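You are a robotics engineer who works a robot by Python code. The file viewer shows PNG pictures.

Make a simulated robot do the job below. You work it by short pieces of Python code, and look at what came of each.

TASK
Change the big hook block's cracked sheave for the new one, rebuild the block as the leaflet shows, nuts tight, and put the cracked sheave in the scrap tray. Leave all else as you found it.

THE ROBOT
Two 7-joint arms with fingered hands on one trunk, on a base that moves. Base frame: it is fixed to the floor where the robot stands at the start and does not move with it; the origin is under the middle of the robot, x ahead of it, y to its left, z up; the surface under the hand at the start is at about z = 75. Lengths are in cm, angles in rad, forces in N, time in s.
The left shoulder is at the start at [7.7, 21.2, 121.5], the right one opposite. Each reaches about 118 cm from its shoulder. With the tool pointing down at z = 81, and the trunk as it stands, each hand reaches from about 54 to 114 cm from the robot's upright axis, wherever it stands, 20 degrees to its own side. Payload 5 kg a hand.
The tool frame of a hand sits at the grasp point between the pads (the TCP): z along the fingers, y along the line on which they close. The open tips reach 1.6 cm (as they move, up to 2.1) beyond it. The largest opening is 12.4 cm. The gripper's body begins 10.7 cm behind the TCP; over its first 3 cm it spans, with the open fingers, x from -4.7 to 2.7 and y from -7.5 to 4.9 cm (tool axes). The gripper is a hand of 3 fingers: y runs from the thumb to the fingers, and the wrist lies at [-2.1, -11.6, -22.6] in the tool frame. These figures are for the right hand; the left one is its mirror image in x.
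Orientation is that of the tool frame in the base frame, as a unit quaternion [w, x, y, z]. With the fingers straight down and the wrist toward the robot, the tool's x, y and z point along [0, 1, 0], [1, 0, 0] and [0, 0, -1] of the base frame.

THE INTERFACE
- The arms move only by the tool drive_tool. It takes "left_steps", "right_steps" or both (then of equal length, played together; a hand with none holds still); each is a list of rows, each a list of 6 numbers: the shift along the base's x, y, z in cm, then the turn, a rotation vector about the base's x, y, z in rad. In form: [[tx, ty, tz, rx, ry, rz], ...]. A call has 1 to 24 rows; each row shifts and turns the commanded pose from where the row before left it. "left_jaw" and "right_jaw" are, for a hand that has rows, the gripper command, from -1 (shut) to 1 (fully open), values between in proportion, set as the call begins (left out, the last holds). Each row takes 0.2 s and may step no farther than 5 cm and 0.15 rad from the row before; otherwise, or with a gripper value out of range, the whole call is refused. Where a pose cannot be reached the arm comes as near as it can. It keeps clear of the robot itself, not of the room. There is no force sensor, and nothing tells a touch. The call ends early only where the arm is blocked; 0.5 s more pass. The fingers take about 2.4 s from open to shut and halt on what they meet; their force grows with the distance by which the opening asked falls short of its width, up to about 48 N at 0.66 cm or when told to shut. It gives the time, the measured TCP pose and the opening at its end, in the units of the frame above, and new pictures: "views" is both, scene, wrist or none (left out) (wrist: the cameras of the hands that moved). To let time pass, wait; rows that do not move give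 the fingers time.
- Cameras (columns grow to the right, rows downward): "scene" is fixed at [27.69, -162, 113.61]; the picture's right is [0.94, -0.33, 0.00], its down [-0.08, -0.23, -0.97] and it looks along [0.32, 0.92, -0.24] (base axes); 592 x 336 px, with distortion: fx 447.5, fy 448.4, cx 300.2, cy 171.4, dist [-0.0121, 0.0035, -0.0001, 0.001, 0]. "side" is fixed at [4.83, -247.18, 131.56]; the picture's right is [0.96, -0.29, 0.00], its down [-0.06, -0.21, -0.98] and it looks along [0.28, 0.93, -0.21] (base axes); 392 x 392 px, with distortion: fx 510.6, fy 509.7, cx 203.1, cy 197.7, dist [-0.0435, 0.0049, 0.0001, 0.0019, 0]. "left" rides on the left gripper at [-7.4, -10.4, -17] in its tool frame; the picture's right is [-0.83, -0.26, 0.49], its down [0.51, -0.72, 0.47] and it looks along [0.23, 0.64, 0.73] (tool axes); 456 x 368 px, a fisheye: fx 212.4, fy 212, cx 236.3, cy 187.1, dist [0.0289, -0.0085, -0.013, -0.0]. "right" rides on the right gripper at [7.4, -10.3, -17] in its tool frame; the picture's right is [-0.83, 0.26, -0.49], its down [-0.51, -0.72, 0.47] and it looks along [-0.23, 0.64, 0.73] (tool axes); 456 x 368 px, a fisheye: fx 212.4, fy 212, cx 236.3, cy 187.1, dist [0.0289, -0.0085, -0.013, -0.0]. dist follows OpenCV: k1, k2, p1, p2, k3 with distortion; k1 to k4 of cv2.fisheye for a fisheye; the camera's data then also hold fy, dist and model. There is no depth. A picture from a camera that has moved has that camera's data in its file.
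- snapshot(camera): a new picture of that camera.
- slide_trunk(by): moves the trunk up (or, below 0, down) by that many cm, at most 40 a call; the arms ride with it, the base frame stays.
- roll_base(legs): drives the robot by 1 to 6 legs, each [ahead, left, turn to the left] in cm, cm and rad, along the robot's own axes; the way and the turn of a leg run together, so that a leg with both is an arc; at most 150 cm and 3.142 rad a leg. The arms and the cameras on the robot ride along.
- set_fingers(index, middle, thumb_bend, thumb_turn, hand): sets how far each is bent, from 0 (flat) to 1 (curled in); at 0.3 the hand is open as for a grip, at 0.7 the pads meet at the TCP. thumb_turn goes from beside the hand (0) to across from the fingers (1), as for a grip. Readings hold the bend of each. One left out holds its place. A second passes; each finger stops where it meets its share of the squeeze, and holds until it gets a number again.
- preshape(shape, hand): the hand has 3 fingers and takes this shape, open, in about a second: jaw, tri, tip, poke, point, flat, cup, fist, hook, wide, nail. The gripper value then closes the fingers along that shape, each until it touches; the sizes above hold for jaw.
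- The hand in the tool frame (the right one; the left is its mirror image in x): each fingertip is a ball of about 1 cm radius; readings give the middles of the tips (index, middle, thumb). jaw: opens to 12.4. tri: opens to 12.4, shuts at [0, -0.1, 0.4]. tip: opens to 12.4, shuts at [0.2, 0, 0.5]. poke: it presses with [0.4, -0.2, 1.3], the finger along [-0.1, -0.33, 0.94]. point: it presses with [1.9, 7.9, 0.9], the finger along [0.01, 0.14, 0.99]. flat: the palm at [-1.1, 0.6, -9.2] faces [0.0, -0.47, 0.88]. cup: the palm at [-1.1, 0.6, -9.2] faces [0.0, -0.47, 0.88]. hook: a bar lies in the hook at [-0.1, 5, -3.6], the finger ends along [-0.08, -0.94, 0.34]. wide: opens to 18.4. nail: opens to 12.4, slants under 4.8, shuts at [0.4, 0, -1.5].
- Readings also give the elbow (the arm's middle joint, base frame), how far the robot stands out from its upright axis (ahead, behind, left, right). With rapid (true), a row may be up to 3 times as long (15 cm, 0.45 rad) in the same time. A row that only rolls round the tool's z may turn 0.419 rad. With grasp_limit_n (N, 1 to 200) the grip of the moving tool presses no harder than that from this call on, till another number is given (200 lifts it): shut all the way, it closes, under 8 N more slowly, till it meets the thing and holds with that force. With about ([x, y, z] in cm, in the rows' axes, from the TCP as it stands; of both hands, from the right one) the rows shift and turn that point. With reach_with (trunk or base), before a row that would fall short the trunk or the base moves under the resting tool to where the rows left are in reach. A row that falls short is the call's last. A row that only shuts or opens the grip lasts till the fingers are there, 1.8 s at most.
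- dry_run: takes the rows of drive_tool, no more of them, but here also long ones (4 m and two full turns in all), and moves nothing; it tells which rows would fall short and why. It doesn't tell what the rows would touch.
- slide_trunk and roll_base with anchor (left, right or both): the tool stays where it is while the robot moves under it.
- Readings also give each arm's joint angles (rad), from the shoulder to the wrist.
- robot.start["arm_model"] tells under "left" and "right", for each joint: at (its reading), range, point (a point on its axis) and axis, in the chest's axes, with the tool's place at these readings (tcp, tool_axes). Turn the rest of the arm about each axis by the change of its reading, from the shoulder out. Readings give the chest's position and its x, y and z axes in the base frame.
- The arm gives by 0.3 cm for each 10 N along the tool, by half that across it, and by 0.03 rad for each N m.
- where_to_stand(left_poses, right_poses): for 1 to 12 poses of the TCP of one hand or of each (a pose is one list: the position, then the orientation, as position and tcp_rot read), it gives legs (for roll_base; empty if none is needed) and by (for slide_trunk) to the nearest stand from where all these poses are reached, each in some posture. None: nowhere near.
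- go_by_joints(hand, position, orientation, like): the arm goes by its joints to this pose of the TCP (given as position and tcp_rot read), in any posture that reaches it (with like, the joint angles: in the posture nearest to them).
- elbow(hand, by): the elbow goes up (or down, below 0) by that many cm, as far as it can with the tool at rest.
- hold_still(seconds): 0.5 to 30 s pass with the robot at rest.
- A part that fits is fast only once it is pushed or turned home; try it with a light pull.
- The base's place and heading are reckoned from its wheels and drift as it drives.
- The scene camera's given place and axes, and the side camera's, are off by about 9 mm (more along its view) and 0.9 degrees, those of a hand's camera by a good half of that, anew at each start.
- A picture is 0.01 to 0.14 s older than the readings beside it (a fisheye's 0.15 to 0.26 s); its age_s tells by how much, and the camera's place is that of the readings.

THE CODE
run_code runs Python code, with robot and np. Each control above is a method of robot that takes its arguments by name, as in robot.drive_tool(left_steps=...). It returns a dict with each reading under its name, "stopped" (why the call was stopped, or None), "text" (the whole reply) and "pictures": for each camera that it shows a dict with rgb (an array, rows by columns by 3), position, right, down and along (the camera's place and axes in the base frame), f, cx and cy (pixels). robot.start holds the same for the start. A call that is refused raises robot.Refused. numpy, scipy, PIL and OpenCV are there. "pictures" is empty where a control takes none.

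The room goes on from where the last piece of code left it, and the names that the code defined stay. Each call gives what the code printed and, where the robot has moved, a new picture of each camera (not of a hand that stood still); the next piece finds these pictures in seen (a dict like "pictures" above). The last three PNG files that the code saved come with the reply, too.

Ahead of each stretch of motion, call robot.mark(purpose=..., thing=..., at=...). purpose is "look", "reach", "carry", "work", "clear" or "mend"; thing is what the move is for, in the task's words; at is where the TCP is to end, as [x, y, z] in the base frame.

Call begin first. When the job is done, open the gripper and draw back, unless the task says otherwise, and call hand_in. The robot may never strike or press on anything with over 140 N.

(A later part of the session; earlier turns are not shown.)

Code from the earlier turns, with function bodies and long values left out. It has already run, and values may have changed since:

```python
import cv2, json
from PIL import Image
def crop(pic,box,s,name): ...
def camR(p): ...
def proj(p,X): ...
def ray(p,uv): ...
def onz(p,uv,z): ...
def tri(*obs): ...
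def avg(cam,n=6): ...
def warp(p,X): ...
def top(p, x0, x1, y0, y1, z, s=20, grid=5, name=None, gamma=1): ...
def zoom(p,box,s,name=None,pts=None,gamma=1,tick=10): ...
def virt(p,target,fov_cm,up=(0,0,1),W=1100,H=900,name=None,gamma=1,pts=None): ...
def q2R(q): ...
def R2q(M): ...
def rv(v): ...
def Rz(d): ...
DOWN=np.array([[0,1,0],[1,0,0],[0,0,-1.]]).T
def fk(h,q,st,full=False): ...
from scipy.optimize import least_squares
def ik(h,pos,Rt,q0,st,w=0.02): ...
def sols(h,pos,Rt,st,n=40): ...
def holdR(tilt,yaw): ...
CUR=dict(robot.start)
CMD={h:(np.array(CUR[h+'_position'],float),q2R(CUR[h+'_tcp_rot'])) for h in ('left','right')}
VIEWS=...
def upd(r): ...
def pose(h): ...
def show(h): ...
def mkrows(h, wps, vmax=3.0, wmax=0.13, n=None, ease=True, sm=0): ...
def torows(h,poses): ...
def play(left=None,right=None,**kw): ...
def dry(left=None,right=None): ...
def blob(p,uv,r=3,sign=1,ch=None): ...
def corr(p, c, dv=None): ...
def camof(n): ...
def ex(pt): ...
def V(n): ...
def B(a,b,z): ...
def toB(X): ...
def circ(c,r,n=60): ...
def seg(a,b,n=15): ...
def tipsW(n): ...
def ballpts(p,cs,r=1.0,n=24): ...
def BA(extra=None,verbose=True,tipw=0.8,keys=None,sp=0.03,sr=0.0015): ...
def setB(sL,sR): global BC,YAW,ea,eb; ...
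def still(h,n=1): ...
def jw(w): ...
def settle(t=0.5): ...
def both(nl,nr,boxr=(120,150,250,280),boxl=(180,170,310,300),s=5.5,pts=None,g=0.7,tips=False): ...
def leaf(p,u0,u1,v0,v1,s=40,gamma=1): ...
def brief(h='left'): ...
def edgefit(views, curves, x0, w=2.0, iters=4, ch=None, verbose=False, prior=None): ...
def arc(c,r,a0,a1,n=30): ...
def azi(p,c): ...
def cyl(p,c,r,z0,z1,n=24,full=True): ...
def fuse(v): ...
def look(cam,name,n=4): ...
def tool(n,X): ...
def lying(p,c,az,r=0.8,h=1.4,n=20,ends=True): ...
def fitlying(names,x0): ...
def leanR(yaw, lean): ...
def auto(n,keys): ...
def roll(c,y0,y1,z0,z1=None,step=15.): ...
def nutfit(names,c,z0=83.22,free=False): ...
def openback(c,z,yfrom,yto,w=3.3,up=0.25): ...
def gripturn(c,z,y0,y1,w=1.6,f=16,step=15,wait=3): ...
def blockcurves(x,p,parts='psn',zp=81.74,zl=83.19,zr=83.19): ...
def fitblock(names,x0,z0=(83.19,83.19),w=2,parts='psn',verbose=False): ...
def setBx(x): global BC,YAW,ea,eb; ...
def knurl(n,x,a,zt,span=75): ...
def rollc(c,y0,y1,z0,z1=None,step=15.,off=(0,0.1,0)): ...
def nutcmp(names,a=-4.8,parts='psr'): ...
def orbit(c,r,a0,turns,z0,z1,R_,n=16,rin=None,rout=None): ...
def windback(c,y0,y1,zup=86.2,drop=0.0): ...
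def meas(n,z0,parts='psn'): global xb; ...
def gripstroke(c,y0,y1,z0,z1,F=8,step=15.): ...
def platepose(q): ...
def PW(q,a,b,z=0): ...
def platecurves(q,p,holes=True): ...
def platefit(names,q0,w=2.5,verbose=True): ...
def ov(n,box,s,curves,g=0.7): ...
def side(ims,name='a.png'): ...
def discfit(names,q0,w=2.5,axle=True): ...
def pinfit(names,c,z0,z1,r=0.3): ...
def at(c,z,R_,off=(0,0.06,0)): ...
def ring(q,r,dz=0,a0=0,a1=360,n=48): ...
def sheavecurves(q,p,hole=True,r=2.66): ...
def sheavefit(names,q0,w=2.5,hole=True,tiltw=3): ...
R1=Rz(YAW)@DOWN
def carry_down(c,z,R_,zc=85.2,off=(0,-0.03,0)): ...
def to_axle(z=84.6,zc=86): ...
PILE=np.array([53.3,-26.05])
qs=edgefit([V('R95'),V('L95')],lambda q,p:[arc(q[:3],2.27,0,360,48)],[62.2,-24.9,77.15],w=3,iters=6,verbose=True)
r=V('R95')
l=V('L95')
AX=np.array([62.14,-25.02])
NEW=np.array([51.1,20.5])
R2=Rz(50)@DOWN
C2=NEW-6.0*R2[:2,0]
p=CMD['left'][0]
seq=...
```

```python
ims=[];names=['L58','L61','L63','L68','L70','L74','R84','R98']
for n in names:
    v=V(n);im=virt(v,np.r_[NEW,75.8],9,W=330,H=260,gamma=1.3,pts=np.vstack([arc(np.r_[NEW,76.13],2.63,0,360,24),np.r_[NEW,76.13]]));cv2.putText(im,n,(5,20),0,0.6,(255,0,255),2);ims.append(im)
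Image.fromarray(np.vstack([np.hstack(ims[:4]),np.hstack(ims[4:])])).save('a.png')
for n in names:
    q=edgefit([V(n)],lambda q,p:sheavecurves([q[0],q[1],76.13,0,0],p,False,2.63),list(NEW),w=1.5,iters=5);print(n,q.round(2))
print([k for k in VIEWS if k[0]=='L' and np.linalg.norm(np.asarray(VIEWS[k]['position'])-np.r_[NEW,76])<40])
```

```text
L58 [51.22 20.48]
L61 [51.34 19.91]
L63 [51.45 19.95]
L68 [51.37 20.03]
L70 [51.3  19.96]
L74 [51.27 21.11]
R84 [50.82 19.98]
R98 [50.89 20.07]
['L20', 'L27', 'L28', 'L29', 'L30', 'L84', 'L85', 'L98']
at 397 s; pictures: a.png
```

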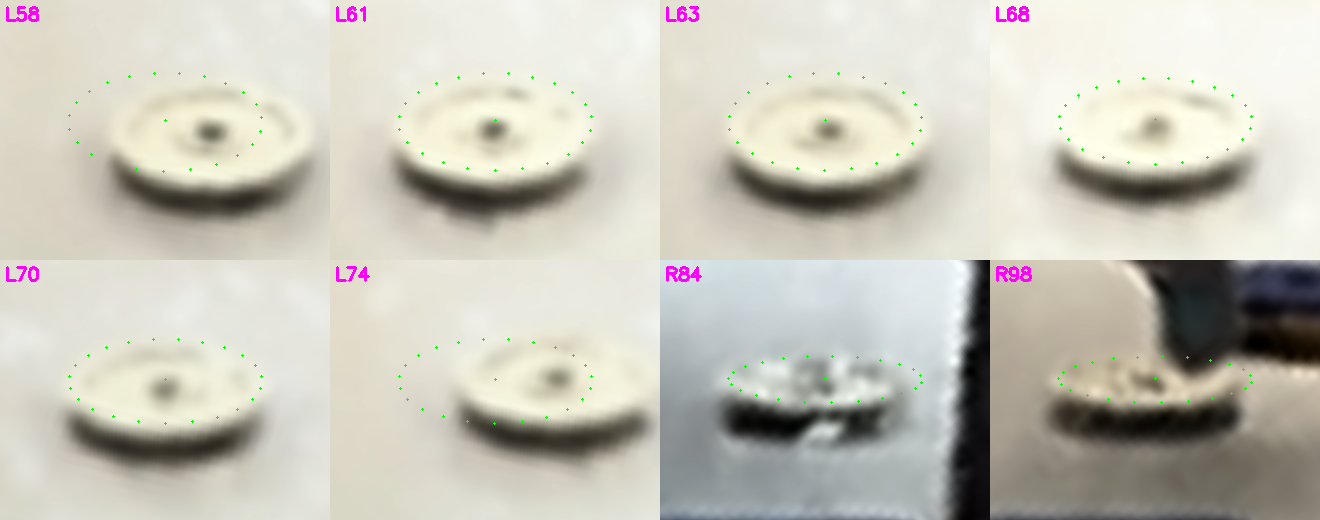

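```python
for n in ['L20','L27','L28','L29','L30','L84','L85']:
    print(n,proj(V(n),np.r_[NEW,76.1]).round(0))
NEW=np.array([51.2,20.1]);C2=np.array([56.0,16.3])
play(left=[(np.r_[C2+[-0.15,0.15],78.7],R2),(np.r_[C2,77.7],R2),(np.r_[C2,77.05],R2),(np.r_[C2,76.72],R2),(np.r_[C2,76.62],R2)]);brief()
play(left=still('left',3),left_jaw=jw(5.7))
robot.mark(purpose='reach',thing='lowest spacer',at=[C2[0],C2[1],77.4])
play(left=[(np.r_[C2,77.2],R2),(np.r_[C2,77.42],R2)])
settle(0.5);brief()
look('left','L99');look('right','R99')
l=V('L99')
qs=edgefit([l],lambda q,p:[arc(np.r_[q[:2],76.62],2.26,0,360,48),arc(np.r_[q[:2],76.62],0.47,0,360,16)],list(C2),w=3,iters=6,verbose=True);print(qs,tool('L99',np.r_[qs,76.62]),tipsW('L99').round(2))
side([ov('L99',(180,170,290,290),7,[arc(np.r_[qs,76.62],2.26,0,360,48),arc(np.r_[qs,76.13],2.63,0,360,48),arc(np.r_[qs,75.13],2.63,0,360,48)],0.8),zoom(V('R99'),(80,180,150,250),10,gamma=0.8)])
```

```text
L20 [212636.    396.]
L27 [212636.    402.]
L28 [212636.    400.]
L29 [212636.    373.]
L30 [212636.    378.]
L84 [212636.    456.]
L85 [212636.    451.]
left t 398.6 cmd [56.   16.3  76.62] err [-0.07 -0.03  0.04] rot [0.001 0.002 0.   ] w 4.66 tips [[-1.25, 3.44, 0.52], [1.18, 3.58, 0.51], [0.03, -3.29, 0.44]]
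left t 401.6 cmd [56.   16.3  77.42] err [-0.08 -0.11  0.03] rot [0.001 0.002 0.   ] w 5.74 tips [[-1.25, 3.89, 0.45], [1.13, 3.94, 0.58], [0.0, -3.95, 0.36]]
med res 0.26 n 43
[56.03478892 16.33967027] [-0.    0.15  0.83] [[59.4  18.41 77.  ]
 [57.6  19.97 76.87]
 [53.4  13.2  77.1 ]]
at 402 s; pictures: scene, left, side, a.png
```

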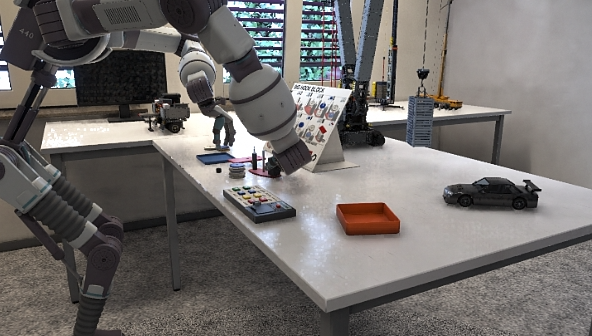

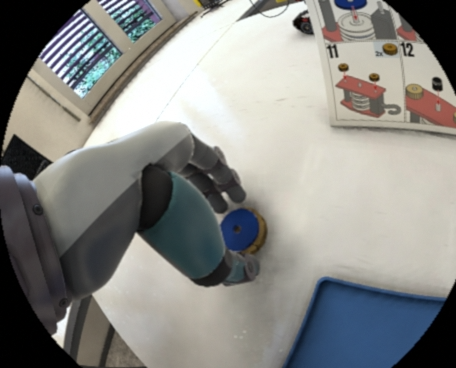

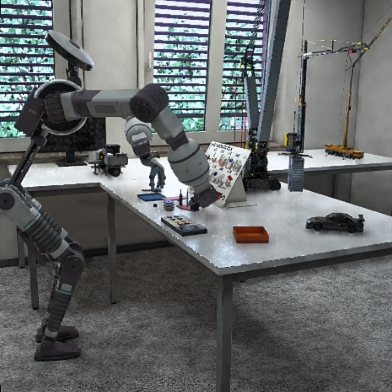

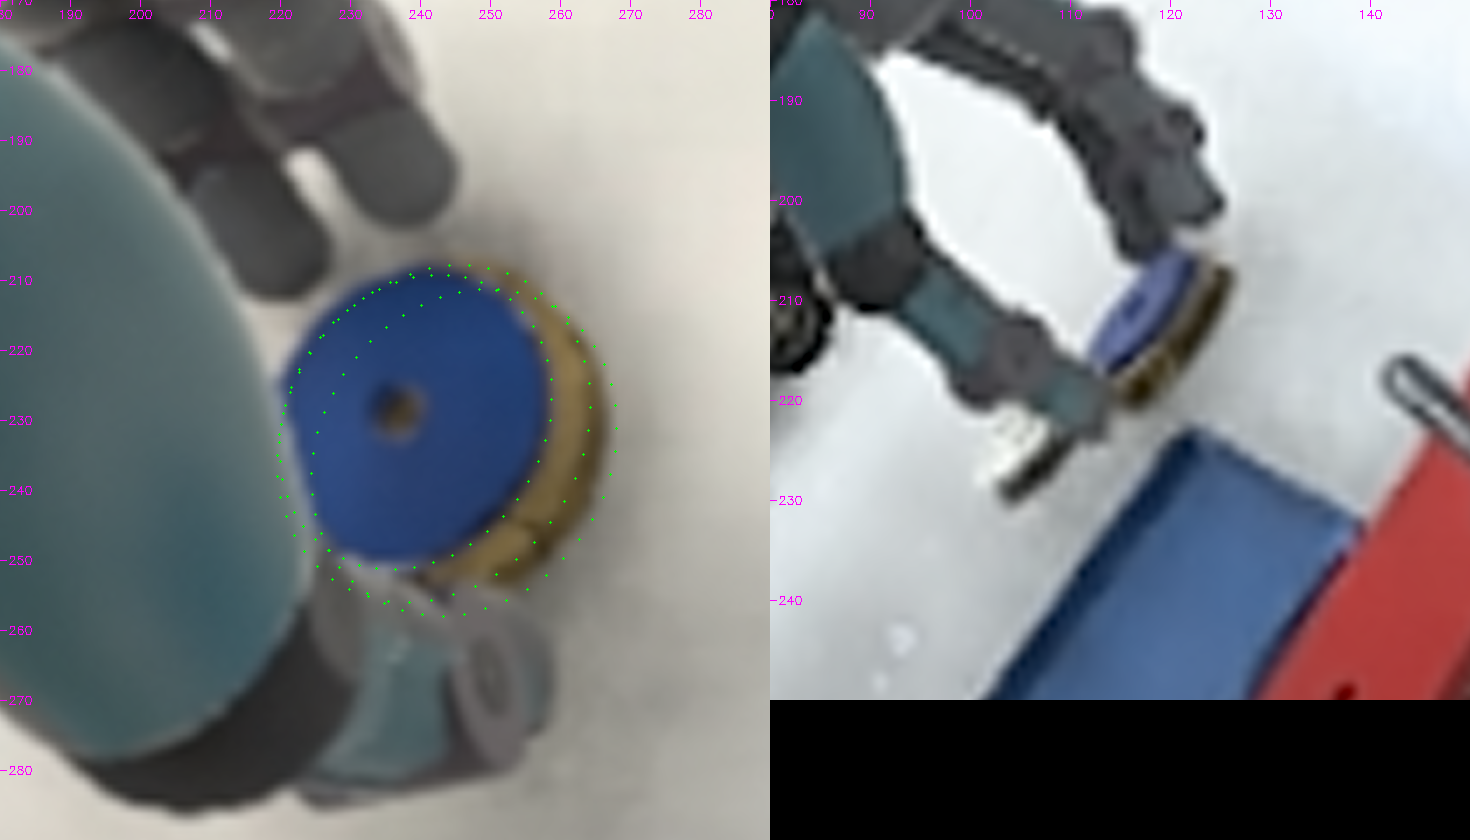

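```python
R2t=R2@rv([-0.022,0,0])
c=np.array([56.06,16.36])
play(left=[(np.r_[c,77.35],R2t)])
play(left=still('left',4),left_jaw=jw(3.75),grasp_limit_n=1.5)
brief()
look('left','L100');look('right','R100');l=V('L100')
qs=edgefit([l],lambda q,p:[arc(np.r_[q[:2],76.62],2.26,0,360,48),arc(np.r_[q[:2],76.62],0.47,0,360,16)],list(qs),w=3,iters=6,verbose=True);print(qs,tool('L100',np.r_[qs,76.62]),tipsW('L100').round(2))
side([zoom(l,(180,170,290,290),7,gamma=0.8),zoom(V('R100'),(80,180,150,250),10,gamma=0.8)])
```

```text
left t 403.8 cmd [56.06 16.36 77.35] err [ 0.07 -0.07 -0.08] rot [-0.001 -0.     0.   ] w 3.74 tips [[-1.12, 2.75, 0.49], [1.19, 2.88, 0.46], [0.01, -3.05, 0.31]]
med res 0.34 n 38
[55.93428308 16.35699762] [ 0.11 -0.08  0.69] [[58.69 17.73 76.88]
 [57.   19.32 76.91]
 [54.1  14.01 76.93]]
at 404 s; pictures: scene, left, side, a.png
```

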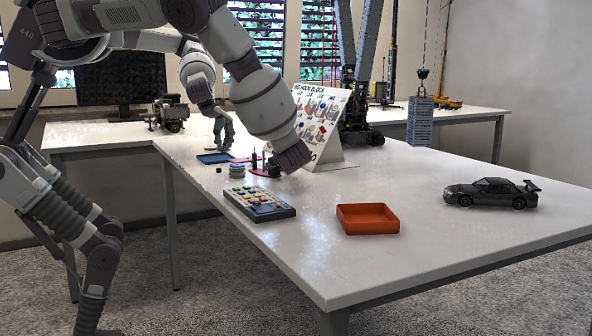

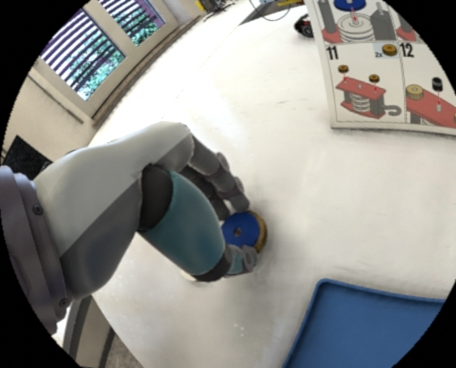

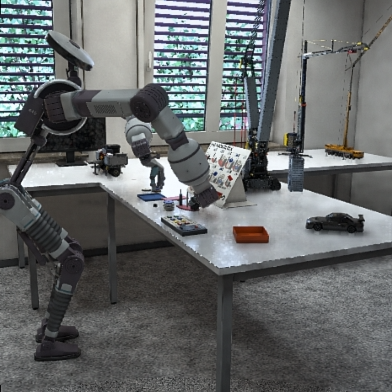

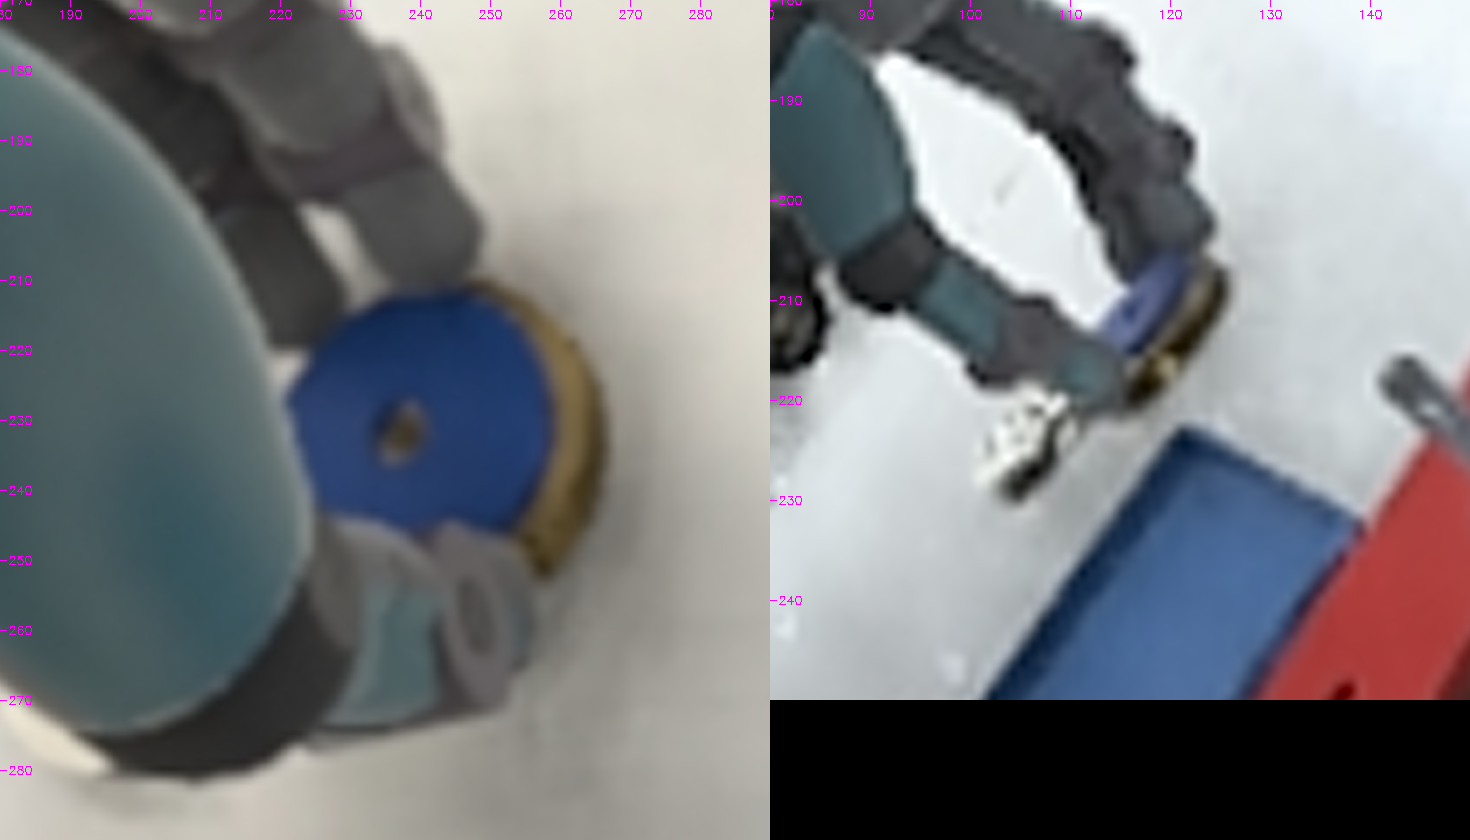

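```python
r=V('R100')
side([ov('L100',(150,200,290,310),6,[arc(np.r_[NEW,76.13],2.57,0,360,72),arc(np.r_[NEW,75.13],2.57,0,360,72)],1.5),ov('R100',(90,195,135,240),14,[arc(np.r_[NEW,76.13],2.57,0,360,36),arc(np.r_[qs,76.13],2.57,0,360,36)],1.0)])
print([onz(l,np.array(u),76.13).round(2) for u in((180,271),(186,276),(193,279))])
```

```text
[array([48.74, 21.08, 76.13]), array([48.78, 19.88, 76.13]), array([49.05, 18.77, 76.13])]
at 404 s; pictures: a.png
```

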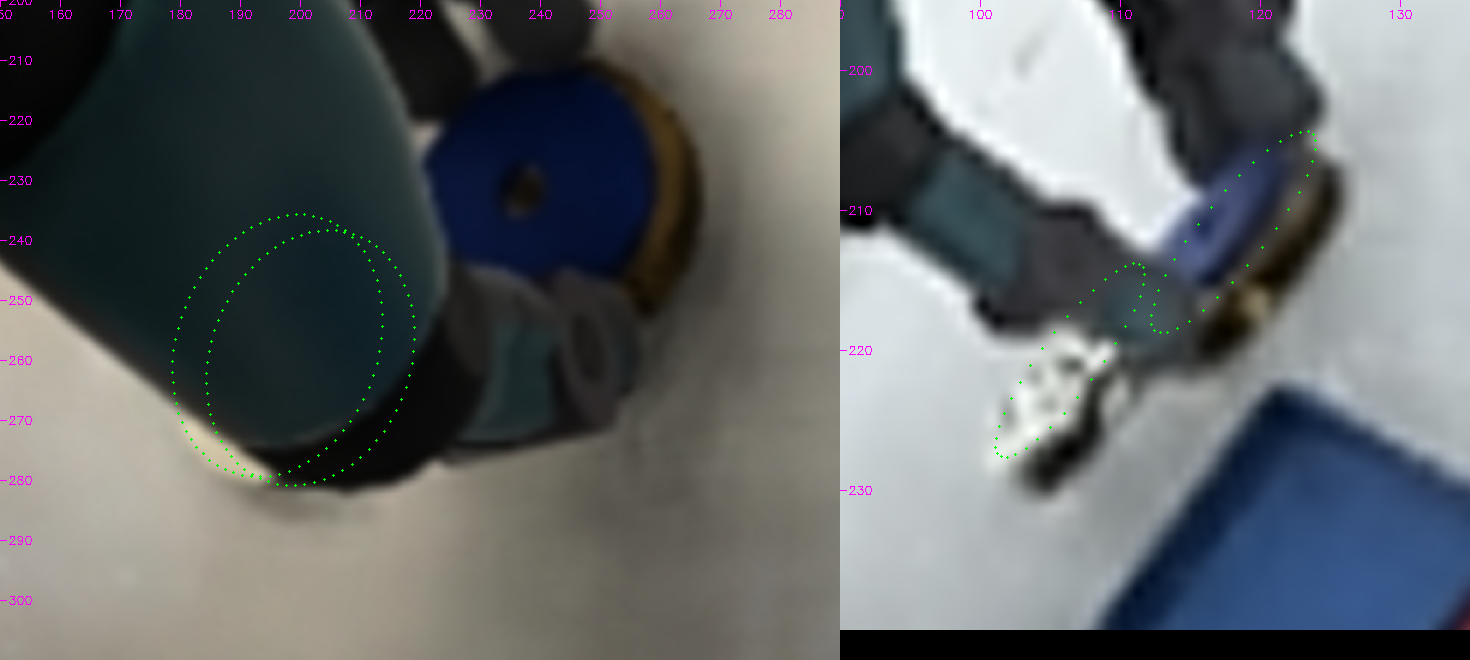

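```python
robot.mark(purpose='carry',thing='lowest spacer',at=[NEW[0],NEW[1],77.35])
c=CMD['left'][0][:2];t=NEW+[0.05,0]
play(left=still('left',1),left_jaw=jw(3.4),grasp_limit_n=1.5);brief()
play(left=[(np.r_[c,77.7],R2t)]+[(np.r_[c+(t-c)*f,z],R2t) for f,z in((0.12,77.8),(0.38,77.8),(0.66,77.8),(0.9,77.7),(1,77.6))])
brief()
look('left','L101');look('right','R101');l=V('L101')
side([zoom(l,(180,170,310,290),6.5,gamma=1.0),zoom(V('R101'),(80,180,140,240),12,gamma=0.8)])
```

```text
left t 404.3 cmd [56.06 16.36 77.35] err [ 0.07 -0.07 -0.08] rot [-0.001 -0.     0.   ] w 3.62 tips [[-1.12, 2.75, 0.49], [1.19, 2.88, 0.46], [-0.07, -3.09, 0.4]]
left t 405.9 cmd [51.25 20.1  77.6 ] err [-0.06  0.02 -0.08] rot [-0.001 -0.002  0.   ] w 3.4 tips [[-1.12, 2.75, 0.49], [1.14, 2.73, 0.35], [-0.01, -2.79, 0.38]]
at 406 s; pictures: scene, left, side, a.png
```

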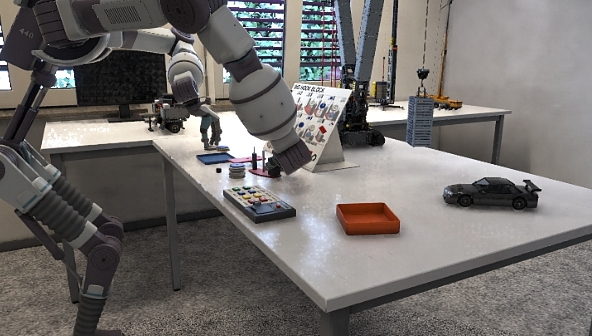

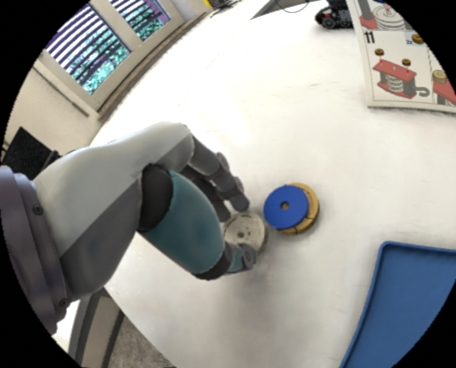

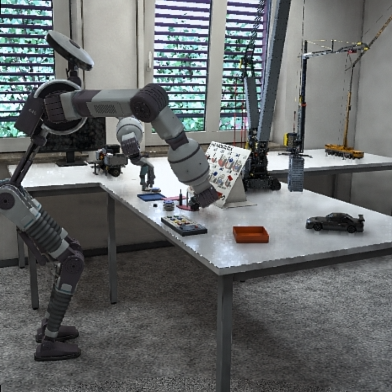

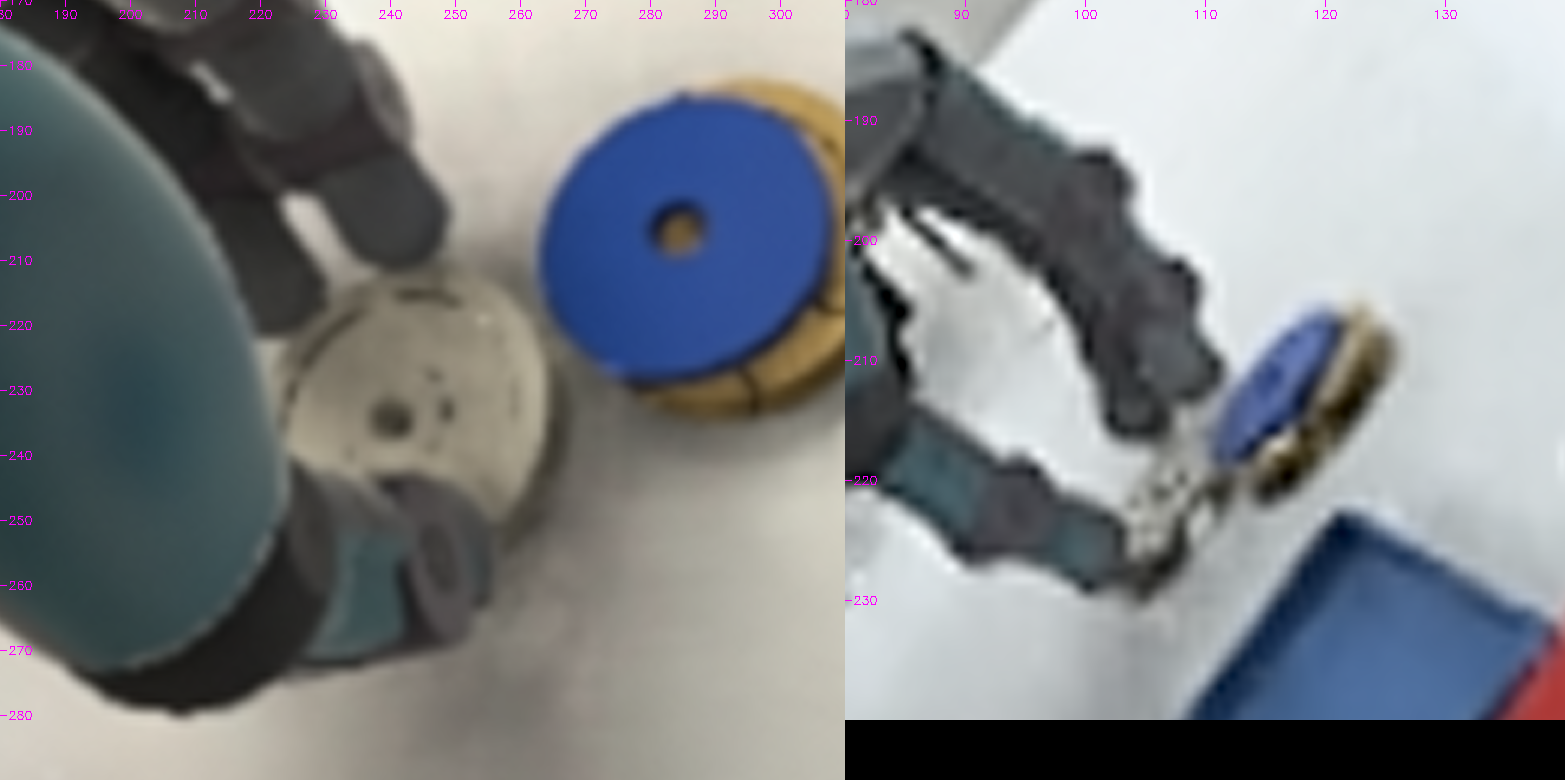

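```python
settle(0.5);look('left','L102');look('right','R102');l=V('L102');brief()
qs=edgefit([l],lambda q,p:[arc(np.r_[q[:2],q[2]],2.25,0,360,48),arc(np.r_[q[:2],q[2]],0.47,0,360,16)],[55.4,16.8,76.62],w=3,iters=6,verbose=True);print('spacer free z',qs)
qs=edgefit([l],lambda q,p:[arc(np.r_[q[:2],76.62],q[2],0,360,48),arc(np.r_[q[:2],76.62],0.47,0,360,16)],[55.4,16.8,2.25],w=3,iters=6,verbose=True);print('spacer',qs)
qn=edgefit([l],lambda q,p:sheavecurves([q[0],q[1],76.13,0,0],p,True,2.57),list(NEW),w=2,iters=5,verbose=True);print('new',qn,tool('L102',np.r_[qn,76.13]))
qc=edgefit([l],lambda q,p:sheavecurves([q[0],q[1],76.13,0,0],p,False,2.57),[56,16.3],w=2,iters=5,verbose=True);print('cracked',qc)
print(tipsW('L102').round(2))
side([ov('L102',(200,165,335,280),8,[arc(np.r_[qs[:2],76.62],qs[2],0,360,48)]+sheavecurves([qn[0],qn[1],76.13,0,0],l,True,2.57)+sheavecurves([qc[0],qc[1],76.13,0,0],l,False,2.57)+[ballpts(l,tipsW('L102'),0.92)],0.9)])
```

```text
left t 406.4 cmd [51.25 20.1  77.6 ] err [-0.06  0.02 -0.1 ] rot [-0.001 -0.     0.   ] w 3.4 tips [[-1.12, 2.75, 0.49], [1.14, 2.73, 0.35], [-0.01, -2.79, 0.38]]
med res 0.25 n 62
spacer free z [55.31613139 16.67735865 76.8821076 ]
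med res 0.23 n 62
spacer [55.40394674 16.82195161  2.28587709]
med res 0.38 n 62
new [51.17626908 20.04436657] [-0.1  -0.1   1.39]
med res 0.34 n 41
cracked [55.72198092 16.27935882]
[[53.77 21.55 77.1 ]
 [52.03 22.99 77.23]
 [49.36 18.02 77.09]]
at 406 s; pictures: scene, side, a.png
```

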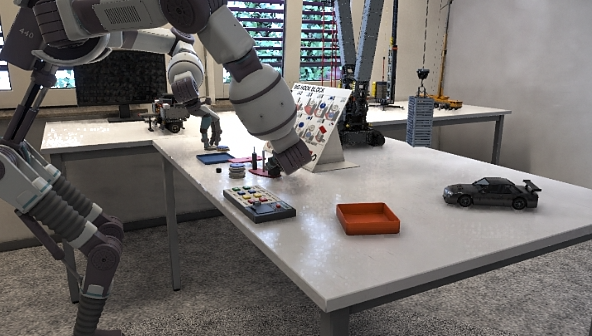

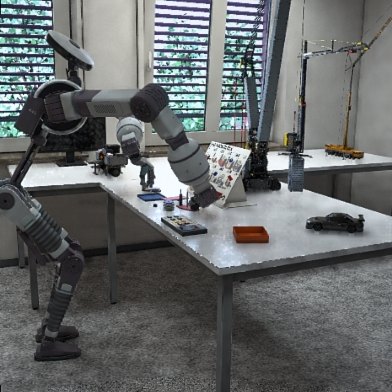

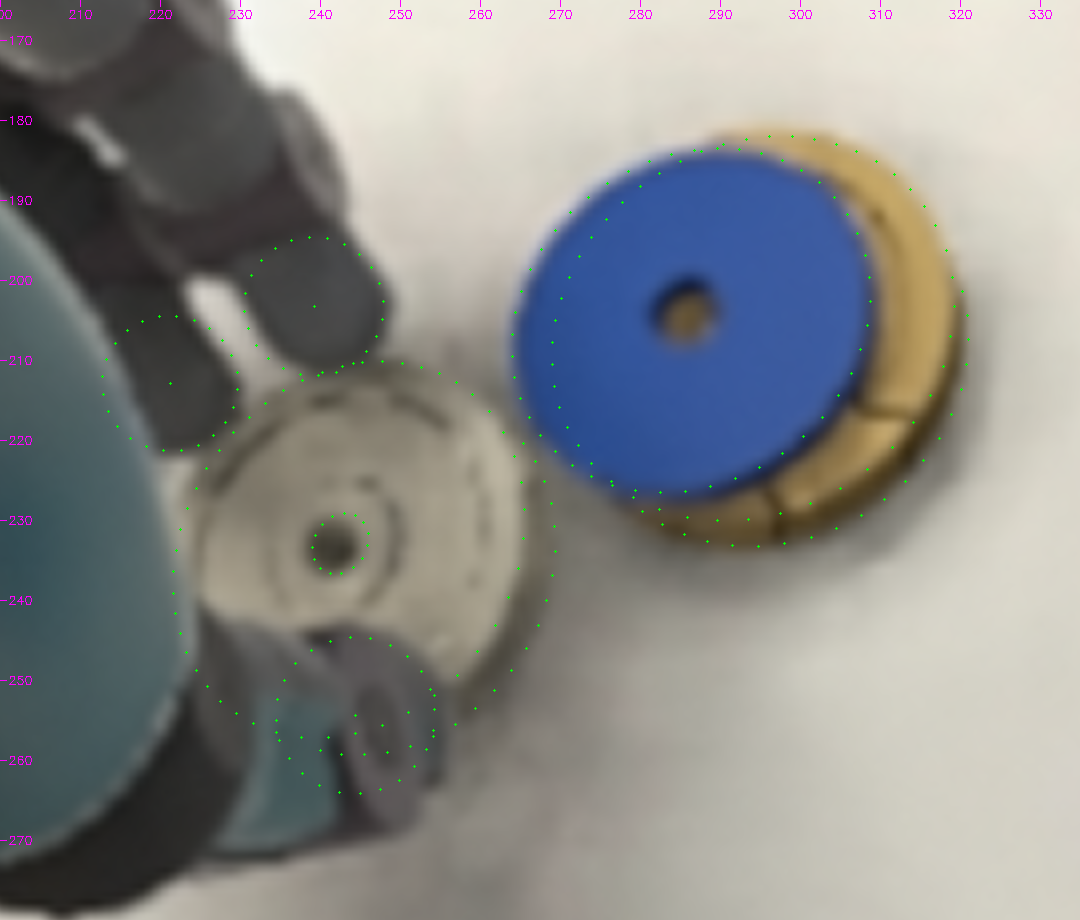

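```python
SP=np.array([55.38,16.80]);NEW=np.array([51.18,20.04]);u=(NEW-SP)/np.linalg.norm(NEW-SP)
R3=Rz(26.6)@DOWN@rv([-0.03,0,0]);off=(R3@np.array([2.85,-0.84,0]))[:2]
s0=SP-off-0.9*u;s1=NEW-off-0.9*u;print(s0,s1)
robot.mark(purpose='mend',thing='lowest spacer',at=[s1[0],s1[1],77.95])
p=CMD['left'][0]
play(left=[(p+[0,0,0.7],R2t),(p+[0,0,1.5],R2t)],left_jaw=jw(3.8))
play(left=mkrows('left',[(np.r_[p[:2]-2*u,79.6],Rz(44)@DOWN),(np.r_[s0+0.5*u,79.3],R3),(np.r_[s0,78.4],R3)],vmax=1.6,wmax=0.08,sm=1)+[(np.r_[s0,77.97],R3)],left_jaw=jw(0.15),grasp_limit_n=10)
settle(0.5);brief()
look('left','L103');look('right','R103');l=V('L103');print(tipsW('L103').round(2))
side([zoom(l,(180,170,310,290),6.5,gamma=1.0),zoom(V('R103'),(90,180,150,240),12,gamma=0.8)])
```

```text
[58.11946902 14.07788571] [53.91946902 17.31788571]
left t 410.0 cmd [58.12 14.08 77.97] err [ 0.    0.04 -0.1 ] rot [-0.002  0.003 -0.002] w 0.02 tips [[-1.22, 0.32, 0.55], [1.11, 0.42, 0.42], [0.03, -0.66, 0.31]]
[[58.96 13.17 77.37]
 [58.01 15.29 77.5 ]
 [57.52 13.84 77.58]]
at 410 s; pictures: scene, left, side, a.png
```

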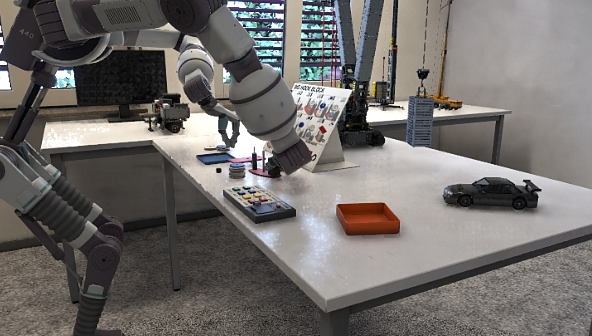

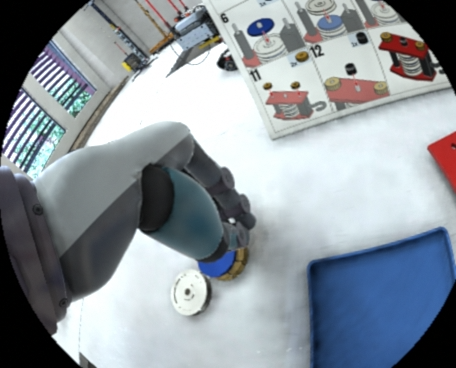

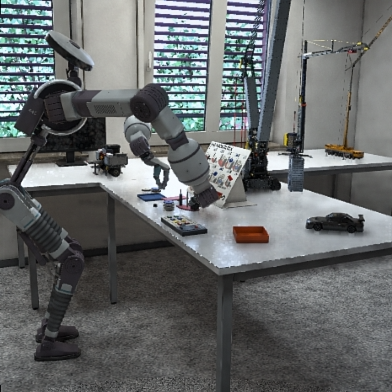

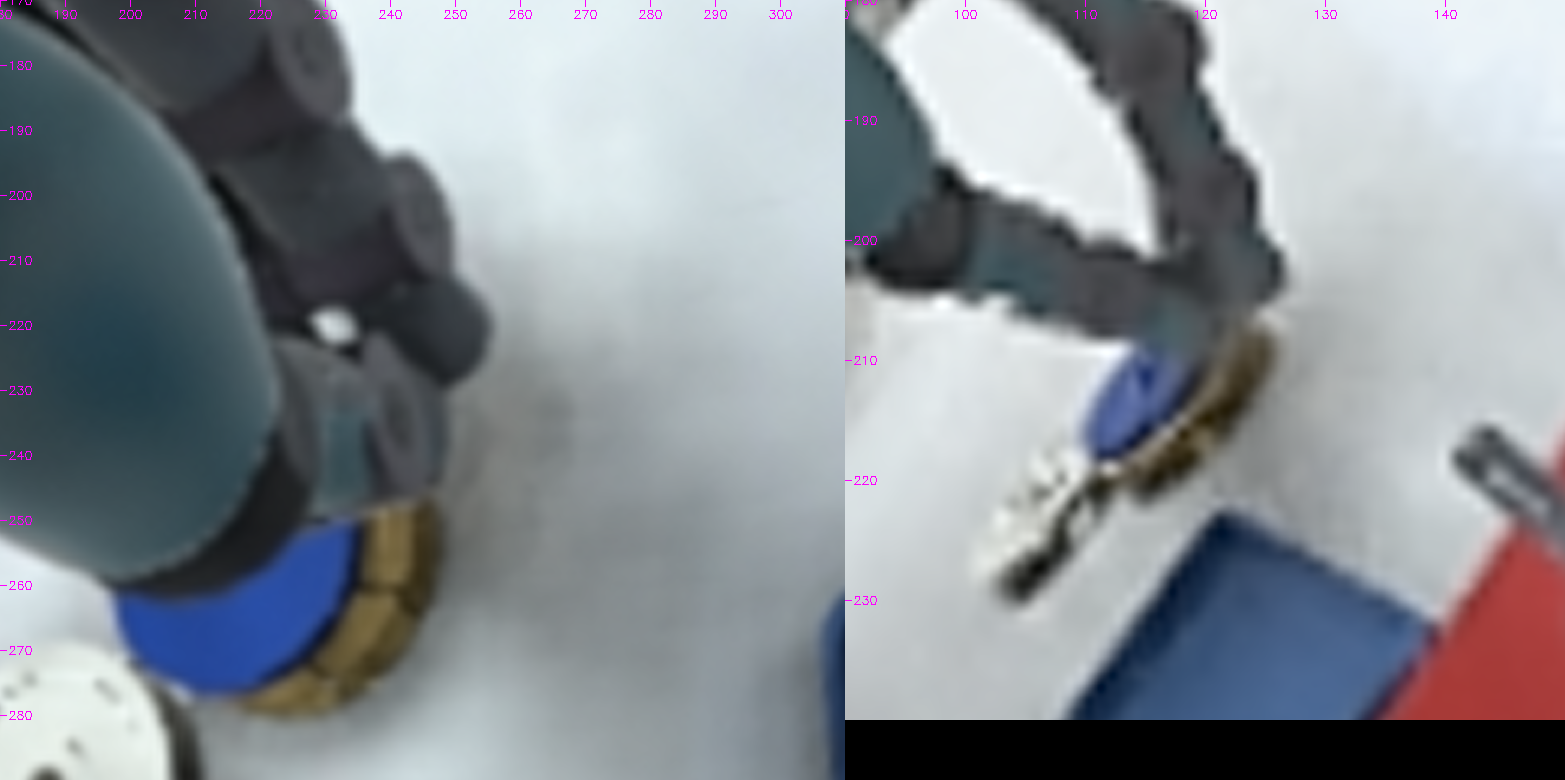

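```python
off=(R3@np.array([2.87,-1.1,0]))[:2]
s0=CMD['left'][0][:2];s1=SP-off+2.6*u
play(left=[(np.r_[s0+(s1-s0)*f,77.95],R3) for f in (0.1,0.25,0.42,0.6,0.78,0.93,1)])
settle(0.5);brief()
look('left','L104');look('right','R104');l=V('L104');print(tipsW('L104').round(2))
side([zoom(l,(170,190,290,320),6,gamma=1.0),zoom(V('R104'),(90,180,150,240),12,gamma=0.8)])
```

```text
left t 412.2 cmd [55.59 16.31 77.95] err [-0.16 -0.14  0.12] rot [-0.002  0.003 -0.002] w 0.02 tips [[-1.22, 0.32, 0.55], [1.11, 0.42, 0.42], [0.03, -0.66, 0.31]]
[[56.24 15.2  77.51]
 [55.29 17.33 77.64]
 [54.8  15.88 77.73]]
at 412 s; pictures: scene, left, side, a.png
```

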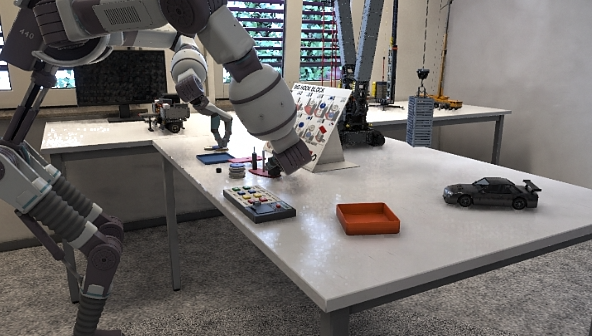

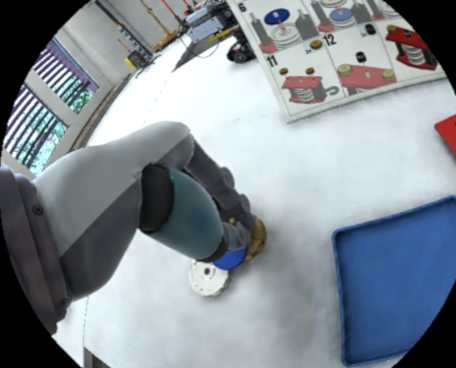

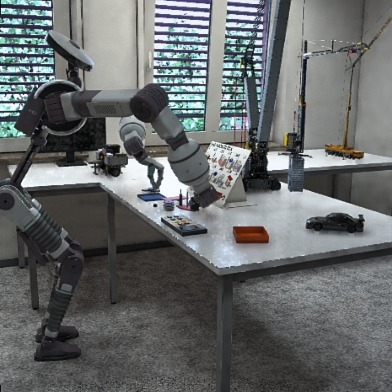

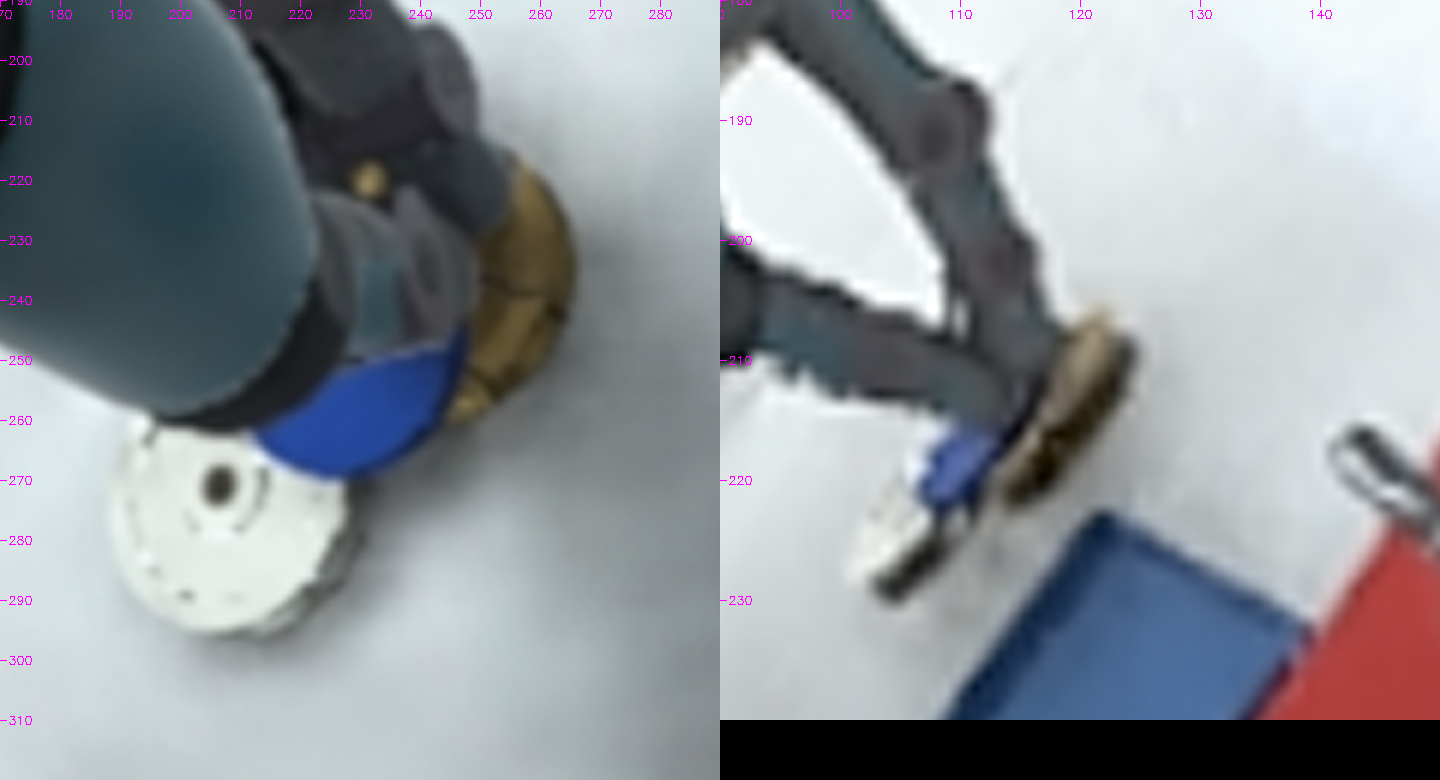

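```python
def bluefit(n,z,c0,r=2.27,a0=0,a1=360):
    v=V(n);return edgefit([v],lambda q,p:[arc(np.r_[q[:2],z],r,a0,a1,40)],list(c0),w=3,iters=6,verbose=True,ch=[-0.6,-0.4,1.0])
P=[onz(l,np.array(t),76.62)[:2] for t in((213,263),(219,268),(226,270),(235,267),(242,260),(246.5,248))]
s=least_squares(lambda c:np.linalg.norm(np.array(P)-c,axis=1)-2.27,[53.5,17.5]).x;print(s,tool('L104',np.r_[s,76.62]))
qn=edgefit([l],lambda q,p:sheavecurves([q[0],q[1],76.13,0,0],p,True,2.57),list(NEW),w=3,iters=5,verbose=True);print('new',qn,onz(l,np.array([206.3,271]),76.13))
qc=edgefit([l],lambda q,p:sheavecurves([q[0],q[1],76.13,0,0],p,False,2.57),[55.4,16.6],w=3,iters=5,verbose=True);print('cracked',qc)
side([ov('L104',(170,190,290,320),6,[arc(np.r_[s,76.62],2.27,0,360,48)]+sheavecurves([qn[0],qn[1],76.13,0,0],l,True,2.57)+sheavecurves([qc[0],qc[1],76.13,0,0],l,False,2.57),1.0),ov('R104',(90,195,135,240),16,[arc(np.r_[s,76.62],2.27,0,360,24),arc(np.r_[qn,76.13],2.57,0,360,24),arc(np.r_[qc,76.13],2.57,0,360,24)])])
```

```text
[53.70305692 17.57140717] [ 2.04 -0.92  1.41]
med res 0.50 n 48
new [51.0342928  20.05185822] [51.12653503 20.16312939 76.13      ]
med res 0.38 n 48
cracked [55.39891314 16.58261032]
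at 412 s; pictures: a.png
```

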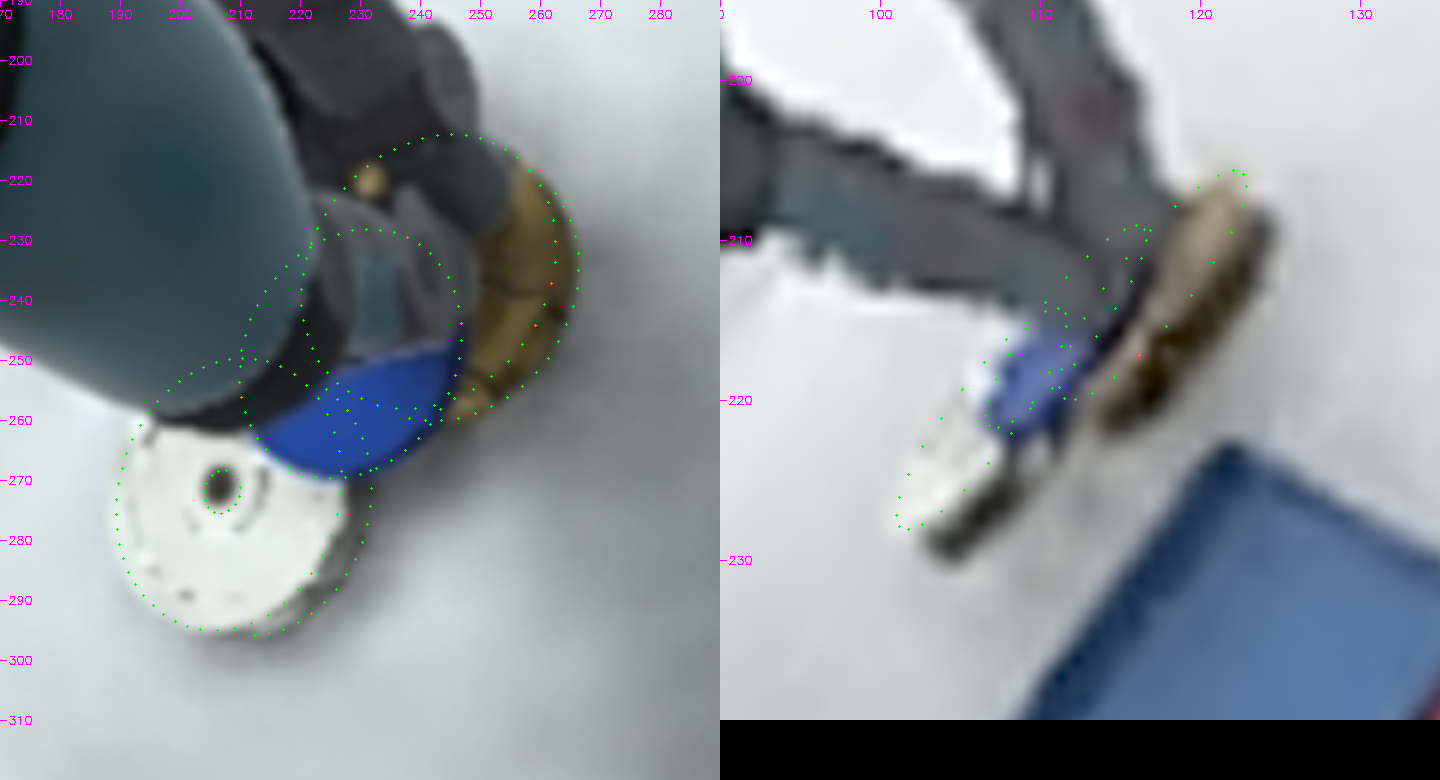

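```python
NEW=np.array([51.1,20.12]);d=NEW-s;s0=CMD['left'][0][:2]
s1=s0+d*0.88
play(left=[(np.r_[s0+(s1-s0)*f,77.92],R3) for f in (0.1,0.25,0.42,0.6,0.78,0.93,1)])
settle(0.5);brief()
look('left','L105');look('right','R105');l=V('L105')
side([zoom(l,(180,195,290,300),8,gamma=1.0),zoom(V('R105'),(90,195,135,240),14,gamma=0.8)])
```

```text
left t 414.6 cmd [53.3  18.56 77.92] err [-0.12  0.04 -0.01] rot [-0.002  0.003 -0.002] w 0.02 tips [[-1.22, 0.32, 0.55], [1.11, 0.42, 0.42], [0.03, -0.66, 0.31]]
at 415 s; pictures: scene, left, side, a.png
```

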